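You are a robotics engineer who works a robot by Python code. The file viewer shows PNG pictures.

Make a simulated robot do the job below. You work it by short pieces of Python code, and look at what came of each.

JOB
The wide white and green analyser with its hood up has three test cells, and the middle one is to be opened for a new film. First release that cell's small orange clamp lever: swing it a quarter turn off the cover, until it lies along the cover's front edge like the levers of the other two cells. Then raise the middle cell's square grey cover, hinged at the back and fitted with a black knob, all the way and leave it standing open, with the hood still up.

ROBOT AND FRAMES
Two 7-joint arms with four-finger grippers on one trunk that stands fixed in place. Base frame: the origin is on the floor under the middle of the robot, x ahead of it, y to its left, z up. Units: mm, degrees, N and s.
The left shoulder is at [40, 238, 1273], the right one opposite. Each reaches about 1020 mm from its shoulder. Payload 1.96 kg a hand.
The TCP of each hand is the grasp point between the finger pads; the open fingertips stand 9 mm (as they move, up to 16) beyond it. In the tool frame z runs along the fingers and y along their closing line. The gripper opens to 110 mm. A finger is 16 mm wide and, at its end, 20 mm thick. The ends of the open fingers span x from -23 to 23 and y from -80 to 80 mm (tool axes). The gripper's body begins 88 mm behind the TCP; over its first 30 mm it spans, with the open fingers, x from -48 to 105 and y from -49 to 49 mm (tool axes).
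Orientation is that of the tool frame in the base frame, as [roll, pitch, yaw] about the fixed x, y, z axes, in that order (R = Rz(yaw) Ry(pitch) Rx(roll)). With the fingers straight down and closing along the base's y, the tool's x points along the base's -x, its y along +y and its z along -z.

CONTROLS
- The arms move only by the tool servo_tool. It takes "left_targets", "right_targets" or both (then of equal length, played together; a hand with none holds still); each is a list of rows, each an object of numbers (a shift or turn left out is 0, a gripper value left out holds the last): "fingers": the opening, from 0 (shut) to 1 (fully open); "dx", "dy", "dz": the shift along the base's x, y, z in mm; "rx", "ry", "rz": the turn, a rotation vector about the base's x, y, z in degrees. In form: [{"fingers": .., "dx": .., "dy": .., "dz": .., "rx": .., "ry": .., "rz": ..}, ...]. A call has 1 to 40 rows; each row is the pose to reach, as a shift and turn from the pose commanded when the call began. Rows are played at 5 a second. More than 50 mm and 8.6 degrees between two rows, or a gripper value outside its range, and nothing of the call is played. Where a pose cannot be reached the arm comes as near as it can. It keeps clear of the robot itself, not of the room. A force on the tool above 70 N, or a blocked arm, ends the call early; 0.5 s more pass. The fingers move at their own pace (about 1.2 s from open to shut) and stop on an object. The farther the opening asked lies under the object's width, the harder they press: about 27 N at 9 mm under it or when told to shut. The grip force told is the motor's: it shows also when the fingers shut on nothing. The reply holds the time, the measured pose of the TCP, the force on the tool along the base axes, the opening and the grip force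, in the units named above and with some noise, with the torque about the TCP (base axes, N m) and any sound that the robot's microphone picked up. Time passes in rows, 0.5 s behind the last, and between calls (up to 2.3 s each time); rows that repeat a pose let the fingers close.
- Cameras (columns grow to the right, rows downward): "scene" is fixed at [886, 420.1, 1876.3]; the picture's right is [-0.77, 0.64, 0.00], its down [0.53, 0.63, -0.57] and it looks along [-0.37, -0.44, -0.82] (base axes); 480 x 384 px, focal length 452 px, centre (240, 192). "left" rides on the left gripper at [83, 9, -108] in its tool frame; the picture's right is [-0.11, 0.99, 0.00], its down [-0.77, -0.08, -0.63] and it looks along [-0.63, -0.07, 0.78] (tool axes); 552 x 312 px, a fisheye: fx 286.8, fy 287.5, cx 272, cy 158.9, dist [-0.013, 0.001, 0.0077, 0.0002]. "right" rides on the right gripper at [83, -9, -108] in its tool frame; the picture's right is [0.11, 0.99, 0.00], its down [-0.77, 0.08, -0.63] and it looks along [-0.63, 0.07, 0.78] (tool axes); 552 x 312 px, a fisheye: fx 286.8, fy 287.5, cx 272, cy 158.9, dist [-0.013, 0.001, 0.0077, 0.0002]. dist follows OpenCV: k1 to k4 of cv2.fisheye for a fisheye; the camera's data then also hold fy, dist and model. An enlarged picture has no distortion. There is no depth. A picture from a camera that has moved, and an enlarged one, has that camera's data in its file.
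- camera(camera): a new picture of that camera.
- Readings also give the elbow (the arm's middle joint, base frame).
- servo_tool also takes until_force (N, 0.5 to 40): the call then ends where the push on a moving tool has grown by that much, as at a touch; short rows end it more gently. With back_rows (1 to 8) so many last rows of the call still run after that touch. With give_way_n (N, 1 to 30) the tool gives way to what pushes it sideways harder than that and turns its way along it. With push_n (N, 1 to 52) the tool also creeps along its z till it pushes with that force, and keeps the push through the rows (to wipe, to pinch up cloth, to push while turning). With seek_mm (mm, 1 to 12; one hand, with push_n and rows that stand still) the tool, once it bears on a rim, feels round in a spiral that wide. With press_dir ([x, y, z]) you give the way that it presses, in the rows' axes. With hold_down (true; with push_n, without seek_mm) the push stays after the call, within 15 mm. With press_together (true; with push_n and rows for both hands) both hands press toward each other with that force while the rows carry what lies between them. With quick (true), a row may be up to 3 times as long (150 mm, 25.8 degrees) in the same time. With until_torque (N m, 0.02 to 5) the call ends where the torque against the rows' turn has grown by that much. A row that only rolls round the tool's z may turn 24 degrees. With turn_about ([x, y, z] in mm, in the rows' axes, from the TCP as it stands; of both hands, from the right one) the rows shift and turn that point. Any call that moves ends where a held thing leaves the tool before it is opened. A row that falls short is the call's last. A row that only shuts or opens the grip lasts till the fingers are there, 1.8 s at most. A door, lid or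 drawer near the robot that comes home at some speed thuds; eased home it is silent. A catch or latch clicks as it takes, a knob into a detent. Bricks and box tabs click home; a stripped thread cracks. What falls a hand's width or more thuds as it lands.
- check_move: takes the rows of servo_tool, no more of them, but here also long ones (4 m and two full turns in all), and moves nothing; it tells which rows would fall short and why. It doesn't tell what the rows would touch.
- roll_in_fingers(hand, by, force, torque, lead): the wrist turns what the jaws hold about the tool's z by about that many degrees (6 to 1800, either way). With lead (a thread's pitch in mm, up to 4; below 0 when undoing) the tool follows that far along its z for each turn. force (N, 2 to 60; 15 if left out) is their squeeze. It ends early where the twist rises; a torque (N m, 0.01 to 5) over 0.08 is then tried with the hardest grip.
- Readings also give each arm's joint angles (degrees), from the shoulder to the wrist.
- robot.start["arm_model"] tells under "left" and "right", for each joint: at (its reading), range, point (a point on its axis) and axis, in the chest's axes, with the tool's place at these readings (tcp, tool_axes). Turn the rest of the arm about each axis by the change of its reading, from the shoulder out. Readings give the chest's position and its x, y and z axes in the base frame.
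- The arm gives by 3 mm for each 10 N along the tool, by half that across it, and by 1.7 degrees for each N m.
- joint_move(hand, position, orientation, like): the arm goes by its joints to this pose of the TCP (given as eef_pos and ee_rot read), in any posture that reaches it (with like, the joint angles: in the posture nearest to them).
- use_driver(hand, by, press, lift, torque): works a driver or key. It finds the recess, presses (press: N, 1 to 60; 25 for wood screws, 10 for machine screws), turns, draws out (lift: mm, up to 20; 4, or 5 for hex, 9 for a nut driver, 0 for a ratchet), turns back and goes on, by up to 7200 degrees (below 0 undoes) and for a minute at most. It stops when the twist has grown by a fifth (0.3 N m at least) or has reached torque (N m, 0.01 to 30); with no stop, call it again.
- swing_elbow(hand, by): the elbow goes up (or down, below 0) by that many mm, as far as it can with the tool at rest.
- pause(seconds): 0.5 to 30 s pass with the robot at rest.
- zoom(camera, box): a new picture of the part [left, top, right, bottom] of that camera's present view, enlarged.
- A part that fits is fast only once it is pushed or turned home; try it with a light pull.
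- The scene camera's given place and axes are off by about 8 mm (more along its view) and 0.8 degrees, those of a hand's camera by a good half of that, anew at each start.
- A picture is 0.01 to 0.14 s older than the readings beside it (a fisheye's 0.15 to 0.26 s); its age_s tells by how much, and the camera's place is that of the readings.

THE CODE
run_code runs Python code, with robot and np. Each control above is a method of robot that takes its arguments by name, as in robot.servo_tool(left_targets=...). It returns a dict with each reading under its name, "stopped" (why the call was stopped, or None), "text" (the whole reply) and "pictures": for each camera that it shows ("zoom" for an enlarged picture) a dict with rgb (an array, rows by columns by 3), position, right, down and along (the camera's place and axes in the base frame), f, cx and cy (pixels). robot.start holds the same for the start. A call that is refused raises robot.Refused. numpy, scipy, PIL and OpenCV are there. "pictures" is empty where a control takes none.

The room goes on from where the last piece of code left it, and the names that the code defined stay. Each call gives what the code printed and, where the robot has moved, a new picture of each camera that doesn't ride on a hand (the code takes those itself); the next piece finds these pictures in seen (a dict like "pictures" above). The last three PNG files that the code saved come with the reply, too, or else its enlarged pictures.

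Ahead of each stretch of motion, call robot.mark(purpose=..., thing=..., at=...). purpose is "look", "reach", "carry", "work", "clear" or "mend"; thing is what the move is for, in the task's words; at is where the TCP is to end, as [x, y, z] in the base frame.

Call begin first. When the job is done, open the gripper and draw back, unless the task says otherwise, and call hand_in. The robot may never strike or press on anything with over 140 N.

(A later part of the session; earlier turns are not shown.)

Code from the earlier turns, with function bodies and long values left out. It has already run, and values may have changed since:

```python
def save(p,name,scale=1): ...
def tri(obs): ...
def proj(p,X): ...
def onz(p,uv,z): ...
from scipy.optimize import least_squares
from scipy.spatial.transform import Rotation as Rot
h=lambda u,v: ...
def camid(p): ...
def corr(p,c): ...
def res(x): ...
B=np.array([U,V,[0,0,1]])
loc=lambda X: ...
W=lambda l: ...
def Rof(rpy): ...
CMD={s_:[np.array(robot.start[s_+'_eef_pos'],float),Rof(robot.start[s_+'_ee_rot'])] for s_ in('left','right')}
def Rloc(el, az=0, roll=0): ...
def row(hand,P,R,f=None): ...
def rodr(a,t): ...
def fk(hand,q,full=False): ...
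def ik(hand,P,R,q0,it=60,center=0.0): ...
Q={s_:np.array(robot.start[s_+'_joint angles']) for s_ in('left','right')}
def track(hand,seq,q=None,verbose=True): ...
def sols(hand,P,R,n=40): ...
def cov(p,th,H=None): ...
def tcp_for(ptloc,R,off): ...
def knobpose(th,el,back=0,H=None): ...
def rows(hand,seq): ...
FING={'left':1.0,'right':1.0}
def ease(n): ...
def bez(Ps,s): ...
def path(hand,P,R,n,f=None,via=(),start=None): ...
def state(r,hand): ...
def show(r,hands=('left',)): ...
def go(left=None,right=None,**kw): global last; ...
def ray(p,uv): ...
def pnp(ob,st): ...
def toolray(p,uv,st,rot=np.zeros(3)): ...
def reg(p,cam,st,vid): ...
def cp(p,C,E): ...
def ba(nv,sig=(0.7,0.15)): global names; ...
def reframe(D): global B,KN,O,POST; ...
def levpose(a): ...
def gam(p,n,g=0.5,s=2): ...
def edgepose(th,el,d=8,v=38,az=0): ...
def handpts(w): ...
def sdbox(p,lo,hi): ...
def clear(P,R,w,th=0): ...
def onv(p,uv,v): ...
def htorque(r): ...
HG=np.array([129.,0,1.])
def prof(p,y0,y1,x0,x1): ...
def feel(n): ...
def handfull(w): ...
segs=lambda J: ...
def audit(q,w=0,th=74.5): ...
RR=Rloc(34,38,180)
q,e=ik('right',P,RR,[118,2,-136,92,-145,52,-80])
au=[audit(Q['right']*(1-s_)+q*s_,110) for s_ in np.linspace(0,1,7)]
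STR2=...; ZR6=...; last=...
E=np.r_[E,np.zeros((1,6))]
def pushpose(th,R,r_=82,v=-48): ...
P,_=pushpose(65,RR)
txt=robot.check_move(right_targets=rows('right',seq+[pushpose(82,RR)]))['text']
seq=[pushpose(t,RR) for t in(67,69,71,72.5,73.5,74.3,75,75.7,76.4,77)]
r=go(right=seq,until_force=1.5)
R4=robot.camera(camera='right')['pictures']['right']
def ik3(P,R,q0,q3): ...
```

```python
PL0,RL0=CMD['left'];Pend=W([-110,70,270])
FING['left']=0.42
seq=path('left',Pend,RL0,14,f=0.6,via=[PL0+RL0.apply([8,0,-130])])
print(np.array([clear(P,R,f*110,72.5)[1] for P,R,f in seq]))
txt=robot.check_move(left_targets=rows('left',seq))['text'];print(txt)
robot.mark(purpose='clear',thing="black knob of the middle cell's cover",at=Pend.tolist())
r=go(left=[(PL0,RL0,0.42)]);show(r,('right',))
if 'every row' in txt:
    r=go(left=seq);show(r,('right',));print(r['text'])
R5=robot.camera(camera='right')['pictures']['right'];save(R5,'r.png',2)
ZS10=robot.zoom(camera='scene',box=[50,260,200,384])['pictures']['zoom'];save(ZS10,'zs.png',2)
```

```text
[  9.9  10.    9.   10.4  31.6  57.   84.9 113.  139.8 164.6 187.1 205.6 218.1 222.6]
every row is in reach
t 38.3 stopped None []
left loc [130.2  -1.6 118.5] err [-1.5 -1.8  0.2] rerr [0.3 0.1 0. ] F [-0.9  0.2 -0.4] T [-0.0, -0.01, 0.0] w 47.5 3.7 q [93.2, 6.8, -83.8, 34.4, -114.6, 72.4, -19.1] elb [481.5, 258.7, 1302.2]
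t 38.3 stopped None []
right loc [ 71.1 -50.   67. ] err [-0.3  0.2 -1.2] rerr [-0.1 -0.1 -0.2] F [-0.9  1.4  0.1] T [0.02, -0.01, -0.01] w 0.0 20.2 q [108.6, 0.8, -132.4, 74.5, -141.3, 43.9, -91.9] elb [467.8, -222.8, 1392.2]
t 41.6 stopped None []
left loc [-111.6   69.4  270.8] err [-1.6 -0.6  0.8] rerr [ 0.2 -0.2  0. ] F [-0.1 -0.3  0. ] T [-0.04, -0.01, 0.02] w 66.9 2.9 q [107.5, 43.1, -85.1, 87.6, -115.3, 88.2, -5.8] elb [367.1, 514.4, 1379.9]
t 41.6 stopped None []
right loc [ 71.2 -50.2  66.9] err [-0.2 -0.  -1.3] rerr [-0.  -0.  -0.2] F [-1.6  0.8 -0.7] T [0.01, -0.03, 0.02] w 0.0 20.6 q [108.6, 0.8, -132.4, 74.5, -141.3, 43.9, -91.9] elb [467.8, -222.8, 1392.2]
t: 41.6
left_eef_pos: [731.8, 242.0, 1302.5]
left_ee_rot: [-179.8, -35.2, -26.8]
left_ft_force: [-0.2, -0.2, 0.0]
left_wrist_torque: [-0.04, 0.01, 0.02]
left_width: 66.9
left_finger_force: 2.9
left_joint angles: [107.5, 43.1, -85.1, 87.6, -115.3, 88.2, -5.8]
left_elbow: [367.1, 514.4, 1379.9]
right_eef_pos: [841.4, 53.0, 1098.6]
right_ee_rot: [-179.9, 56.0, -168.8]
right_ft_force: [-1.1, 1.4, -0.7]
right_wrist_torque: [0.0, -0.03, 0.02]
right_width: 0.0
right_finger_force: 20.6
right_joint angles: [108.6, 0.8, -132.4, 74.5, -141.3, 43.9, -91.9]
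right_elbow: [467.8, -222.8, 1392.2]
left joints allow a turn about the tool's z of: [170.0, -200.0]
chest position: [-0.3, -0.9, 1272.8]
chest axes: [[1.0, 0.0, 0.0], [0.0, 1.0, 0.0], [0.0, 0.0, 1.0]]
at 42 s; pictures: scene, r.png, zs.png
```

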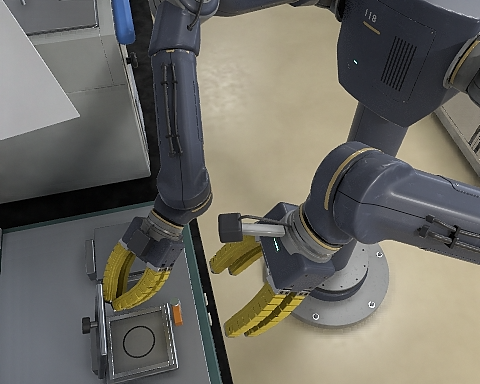

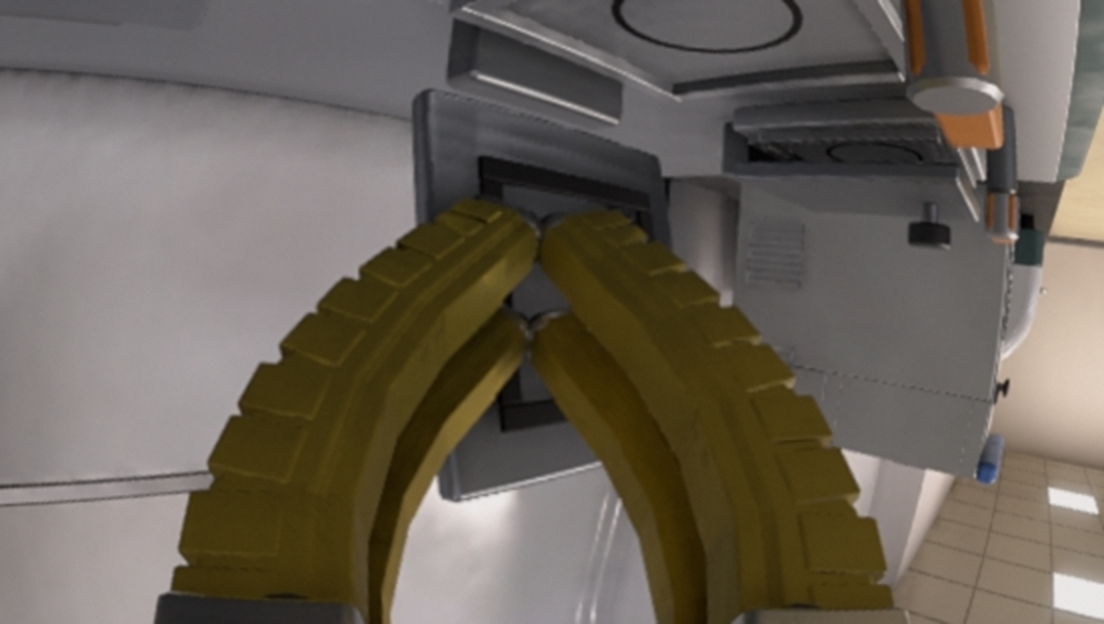

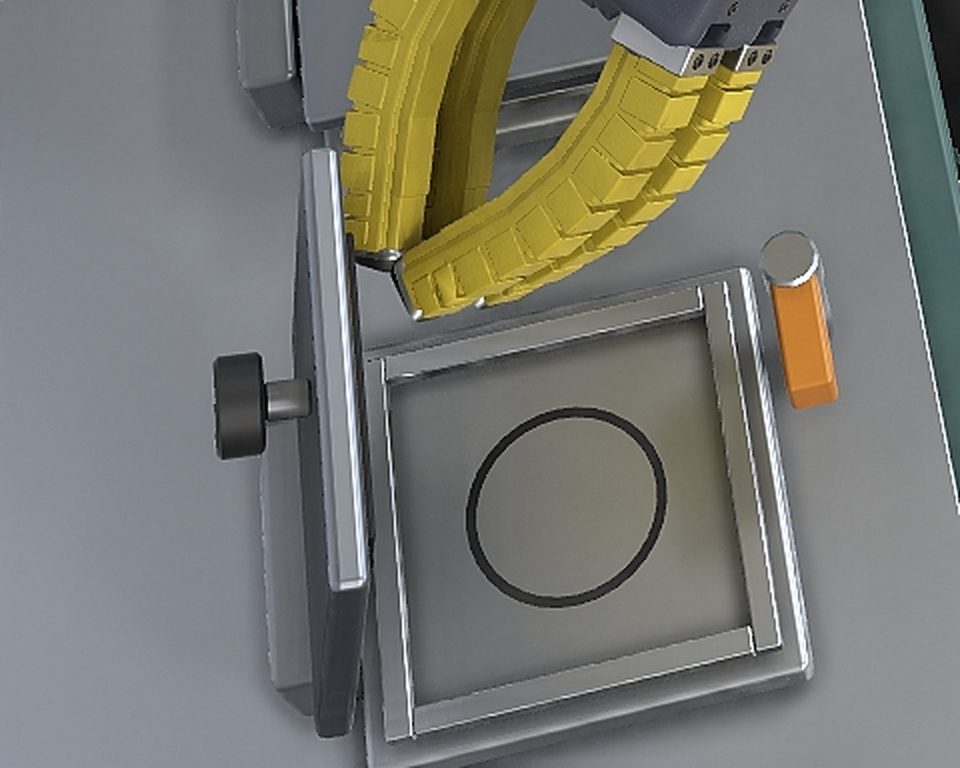

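```python
ths=np.r_[78.5,81,84,87,90,92.5,np.arange(94.5,121,1.5)]
seq=[pushpose(t,Rloc(34+4*min(1,(t-77)/25),38-7*min(1,(t-77)/25),180)) for t in ths]
txt=robot.check_move(right_targets=rows('right',seq))['text'];print(txt)
if 'every row' in txt:
    robot.mark(purpose='work',thing="middle cell's grey cover",at=seq[-7][0].tolist())
    r=go(right=seq,until_force=2.5);print(audit(Q['right'],0));print(r['text'])
    R6=robot.camera(camera='right')['pictures']['right'];save(R6,'r.png',2)
    ZS11=robot.zoom(camera='scene',box=[30,260,190,384])['pictures']['zoom'];save(ZS11,'zs.png',2)
```

```text
every row is in reach
t 45.6 stopped stopped in row 18 (right hand): the force on the tool changed by as much as was asked; the commanded pose now lies on the row's line, as far along as the tool got []
right loc [112.4 -48.2  74. ] err [0. 0. 0.] rerr [0. 0. 0.] F [-0.8 -0.5  0. ] T [-0.0, -0.06, 0.03] w 0.0 20.6 q [104.1, -0.3, -125.9, 61.4, -128.8, 49.2, -110.7] elb [471.8, -207.8, 1359.9]
{'tcp': [113.0, -47.0, 74.0], 'elb': [-139.0, -450.0, 330.0], 'bath': 42, 'handbath': 251, 'hood': 93, 'hh': 1, 'arms': 50, 'low': 46, 'cover': np.float64(-4.0)}
t: 45.6
left_eef_pos: [732.0, 241.9, 1302.0]
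left_ee_rot: [-179.9, -35.1, -26.6]
left_ft_force: [0.0, -0.5, 0.3]
left_wrist_torque: [0.0, 0.04, 0.01]
left_width: 66.9
left_finger_force: 2.5
left_joint angles: [107.5, 43.1, -85.2, 87.5, -115.3, 88.2, -5.8]
left_elbow: [369.6, 514.5, 1381.2]
right_eef_pos: [879.1, 36.2, 1105.7]
right_ee_rot: [180.0, 52.0, -175.6]
right_ft_force: [-1.0, -0.1, 0.0]
right_wrist_torque: [-0.03, -0.05, 0.03]
right_width: 0.0
right_finger_force: 20.6
right_joint angles: [104.1, -0.3, -125.9, 61.4, -128.8, 49.2, -110.7]
right_elbow: [471.8, -207.8, 1359.9]
right joints allow a turn about the tool's z of: [310.0, -70.0]
chest position: [-0.3, -0.9, 1272.8]
chest axes: [[1.0, 0.0, 0.0], [0.0, 1.0, 0.0], [0.0, 0.0, 1.0]]
stopped in row 18 (right hand): the force on the tool changed by as much as was asked; the commanded pose now lies on the row's line, as far along as the tool got
at 46 s; pictures: scene, r.png, zs.png
```

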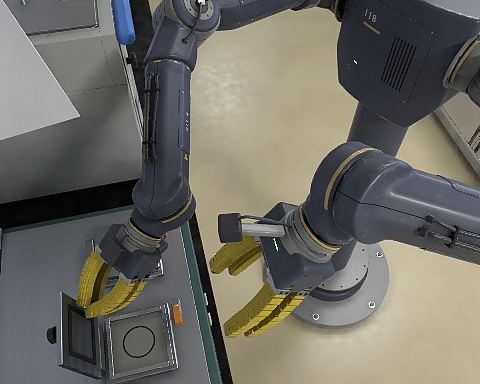

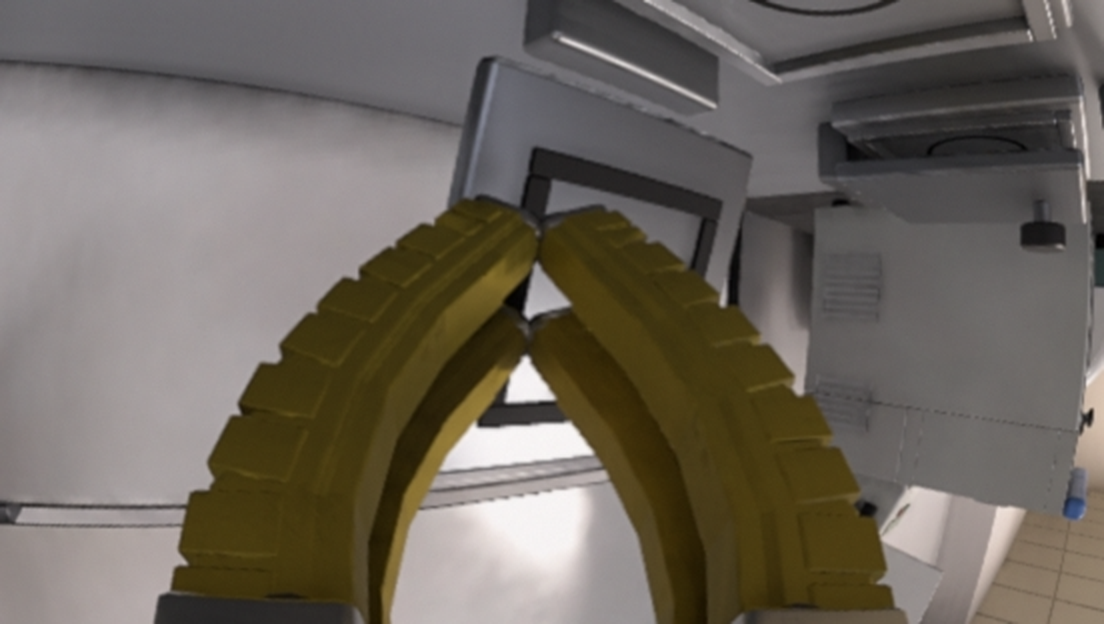

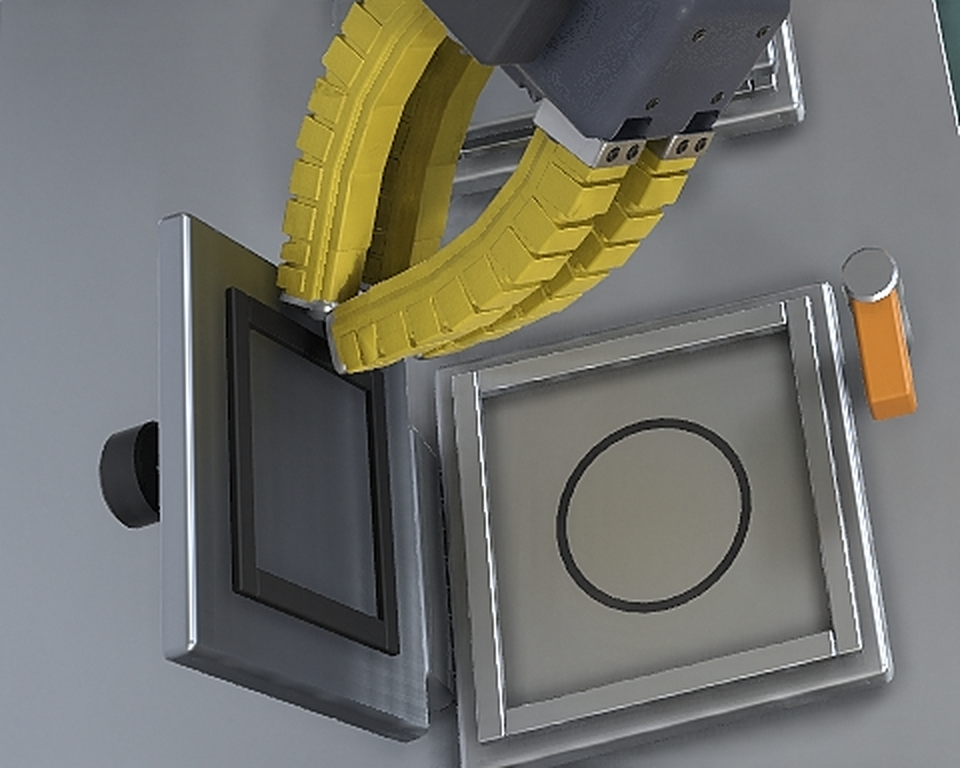

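```python
reg(ZS11,'S',None,None)
for uv,v in(((159,219),-59),((164,657),59)):
    a=onv(ZS11,uv,v);print(a,np.degrees(np.arctan2(a[2]-HG[2],HG[0]-a[0]))+0.4)
PL,RL=state(last,'left');LP=RL.apply(handfull(67))+PL;_,_,JL,_=fk('left',Q['left'],True)
P0,R0_=CMD['right']
for end in([10,-70,170],[0,-80,200]):
  for q3 in(-126,-118,-110):
    o=[audit(ik3(P0+(W(end)-P0)*s_,R0_,Q['right'],-126+(q3+126)*s_),110*s_,105) for s_ in(.25,.5,.75,1)]
    print(end,q3,[(a['bath'],a['hh'],a['arms'],round(a['cover'])) for a in o])
  print(robot.check_move(right_targets=rows('right',[(W(end),R0_)]))['text'])
```

```text
[161.  -59.  124.6] 104.90371463025588
[160.8  59.  123.3] 104.99961321997992
[10, -70, 170] -126 [(51, 98, 243, 24), (68, 98, 220, 53), (90, 90, 199, 83), (116, 70, 181, 115)]
[10, -70, 170] -118 [(46, 98, 243, 24), (56, 98, 220, 53), (69, 90, 199, 83), (86, 70, 181, 115)]
[10, -70, 170] -110 [(40, 98, 243, 24), (44, 98, 220, 53), (50, 90, 199, 83), (57, 70, 181, 115)]
every row is in reach
[0, -80, 200] -126 [(54, 99, 239, 28), (76, 99, 212, 63), (105, 89, 190, 101), (136, 52, 172, 142)]
[0, -80, 200] -118 [(48, 99, 239, 28), (63, 99, 212, 63), (83, 89, 190, 101), (108, 52, 172, 142)]
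[0, -80, 200] -110 [(43, 99, 239, 28), (50, 99, 212, 63), (62, 89, 190, 101), (78, 52, 172, 142)]
every row is in reach
at 46 s; pictures: scene
```

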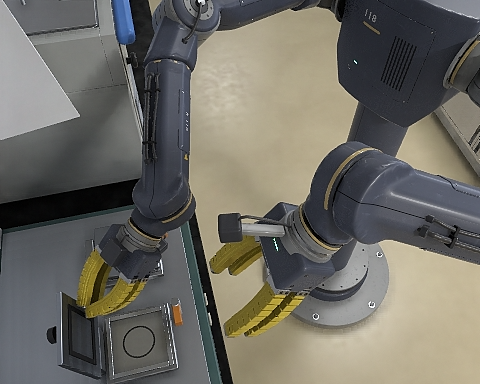

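```python
Pend=W([-10,-100,215])
seq=path('right',Pend,R0_,12,f=1.0);seq=[(a,b,float(np.clip((i-2)/6,0,1))) for i,(a,b,c) in enumerate(seq)]
a=audit(ik3(Pend,R0_,Q['right'],-115),110,105);print(a)
txt=robot.check_move(right_targets=rows('right',seq))['text'];print(txt)
if 'every row' in txt and a['bath']>50 and a['hh']>40:
    robot.mark(purpose='clear',thing="middle cell's grey cover",at=Pend.tolist())
    r=go(right=seq,left=[(*CMD['left'],min(1,0.6+0.05*(i+1))) for i in range(12)]);print(audit(Q['right'],110,105))
    R7=robot.camera(camera='right')['pictures']['right'];save(R7,'r.png',2)
    L8=robot.camera(camera='left')['pictures']['left'];save(L8,'l.png',2)
    ZS12=robot.zoom(camera='scene',box=[30,260,190,384])['pictures']['zoom'];save(ZS12,'zs.png',2)
```

```text
{'tcp': [-10.0, -100.0, 215.0], 'elb': [-148.0, -525.0, 446.0], 'bath': 107, 'handbath': 229, 'hood': 137, 'hh': 60, 'arms': 182, 'low': 186, 'cover': np.float64(166.1)}
every row is in reach
t 48.3 stopped None []
left loc [-111.8   70.2  268.8] err [-1.8  0.2 -1.2] rerr [ 0.  -0.1  0.1] F [ 0.  -0.9  0.9] T [-0.0, 0.02, -0.01] w 110.0 0.1 q [107.4, 43.1, -85.1, 87.5, -115.2, 88.1, -5.9] elb [369.9, 516.6, 1378.3]
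right loc [ -8.  -97.4 213.1] err [ 2.   2.6 -1.9] rerr [ 0.1 -0.2  0.1] F [0.4 0.4 0.9] T [-0.01, -0.0, 0.0] w 109.5 0.1 q [124.6, 5.2, -123.4, 90.4, -128.6, 62.5, -102.5] elb [417.8, -252.8, 1510.1]
{'tcp': [-9.0, -98.0, 215.0], 'elb': [-173.0, -513.0, 478.0], 'bath': 136, 'handbath': 230, 'hood': 138, 'hh': 59, 'arms': 181, 'low': 186, 'cover': np.float64(164.0)}
at 48 s; pictures: scene, r.png, l.png, zs.png
```

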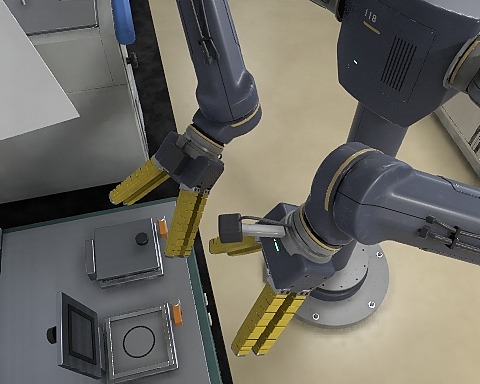

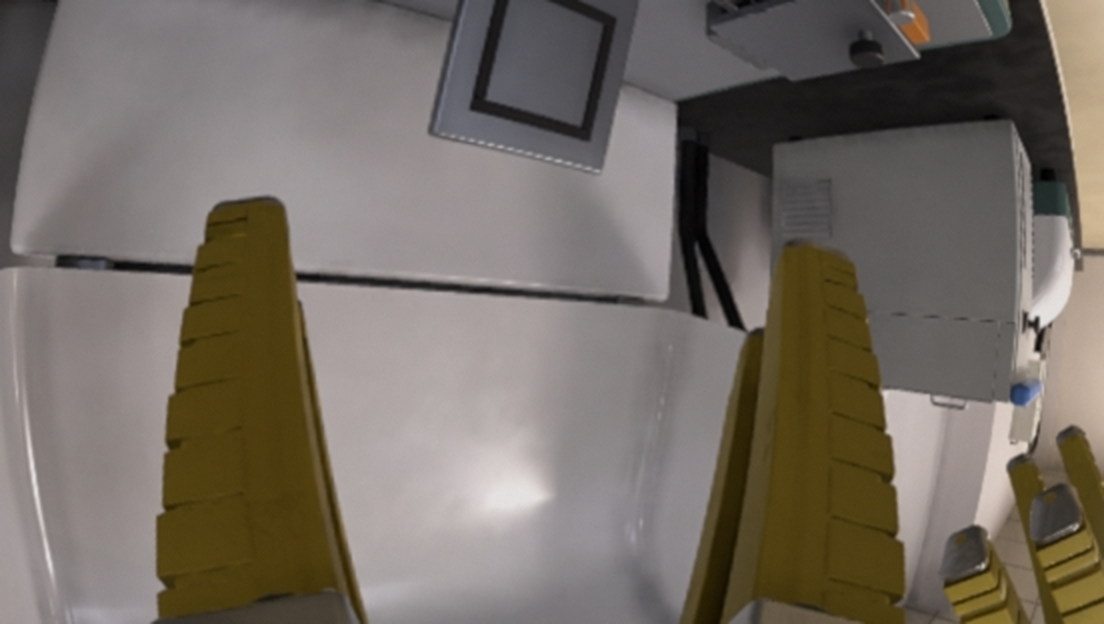

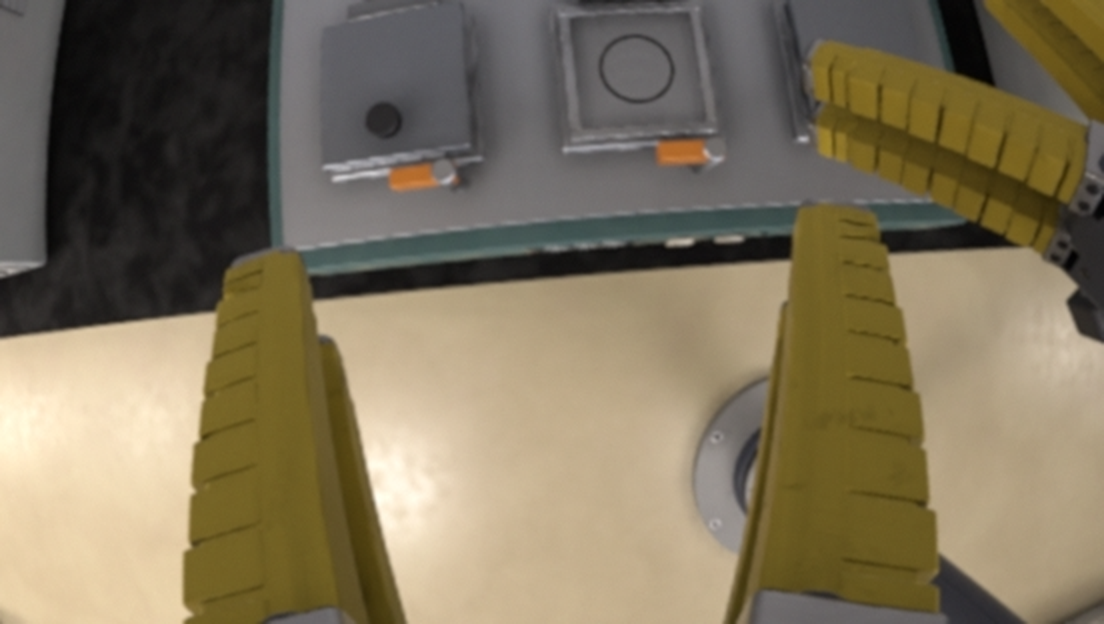

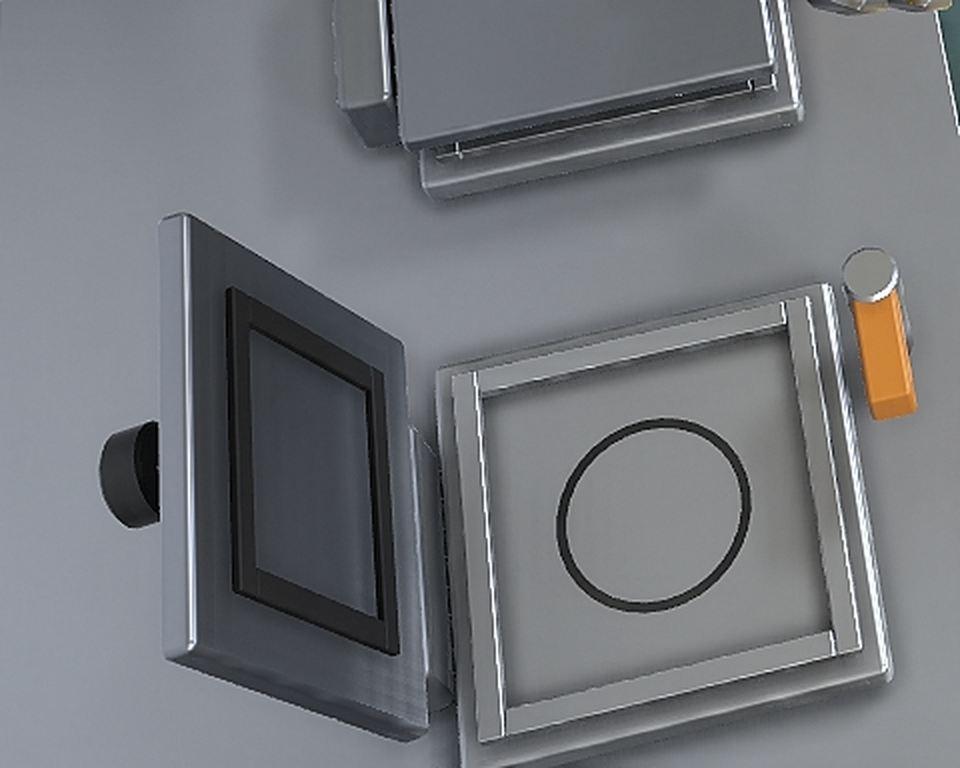

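Request:
hand_in()

```text
Handed in.
```

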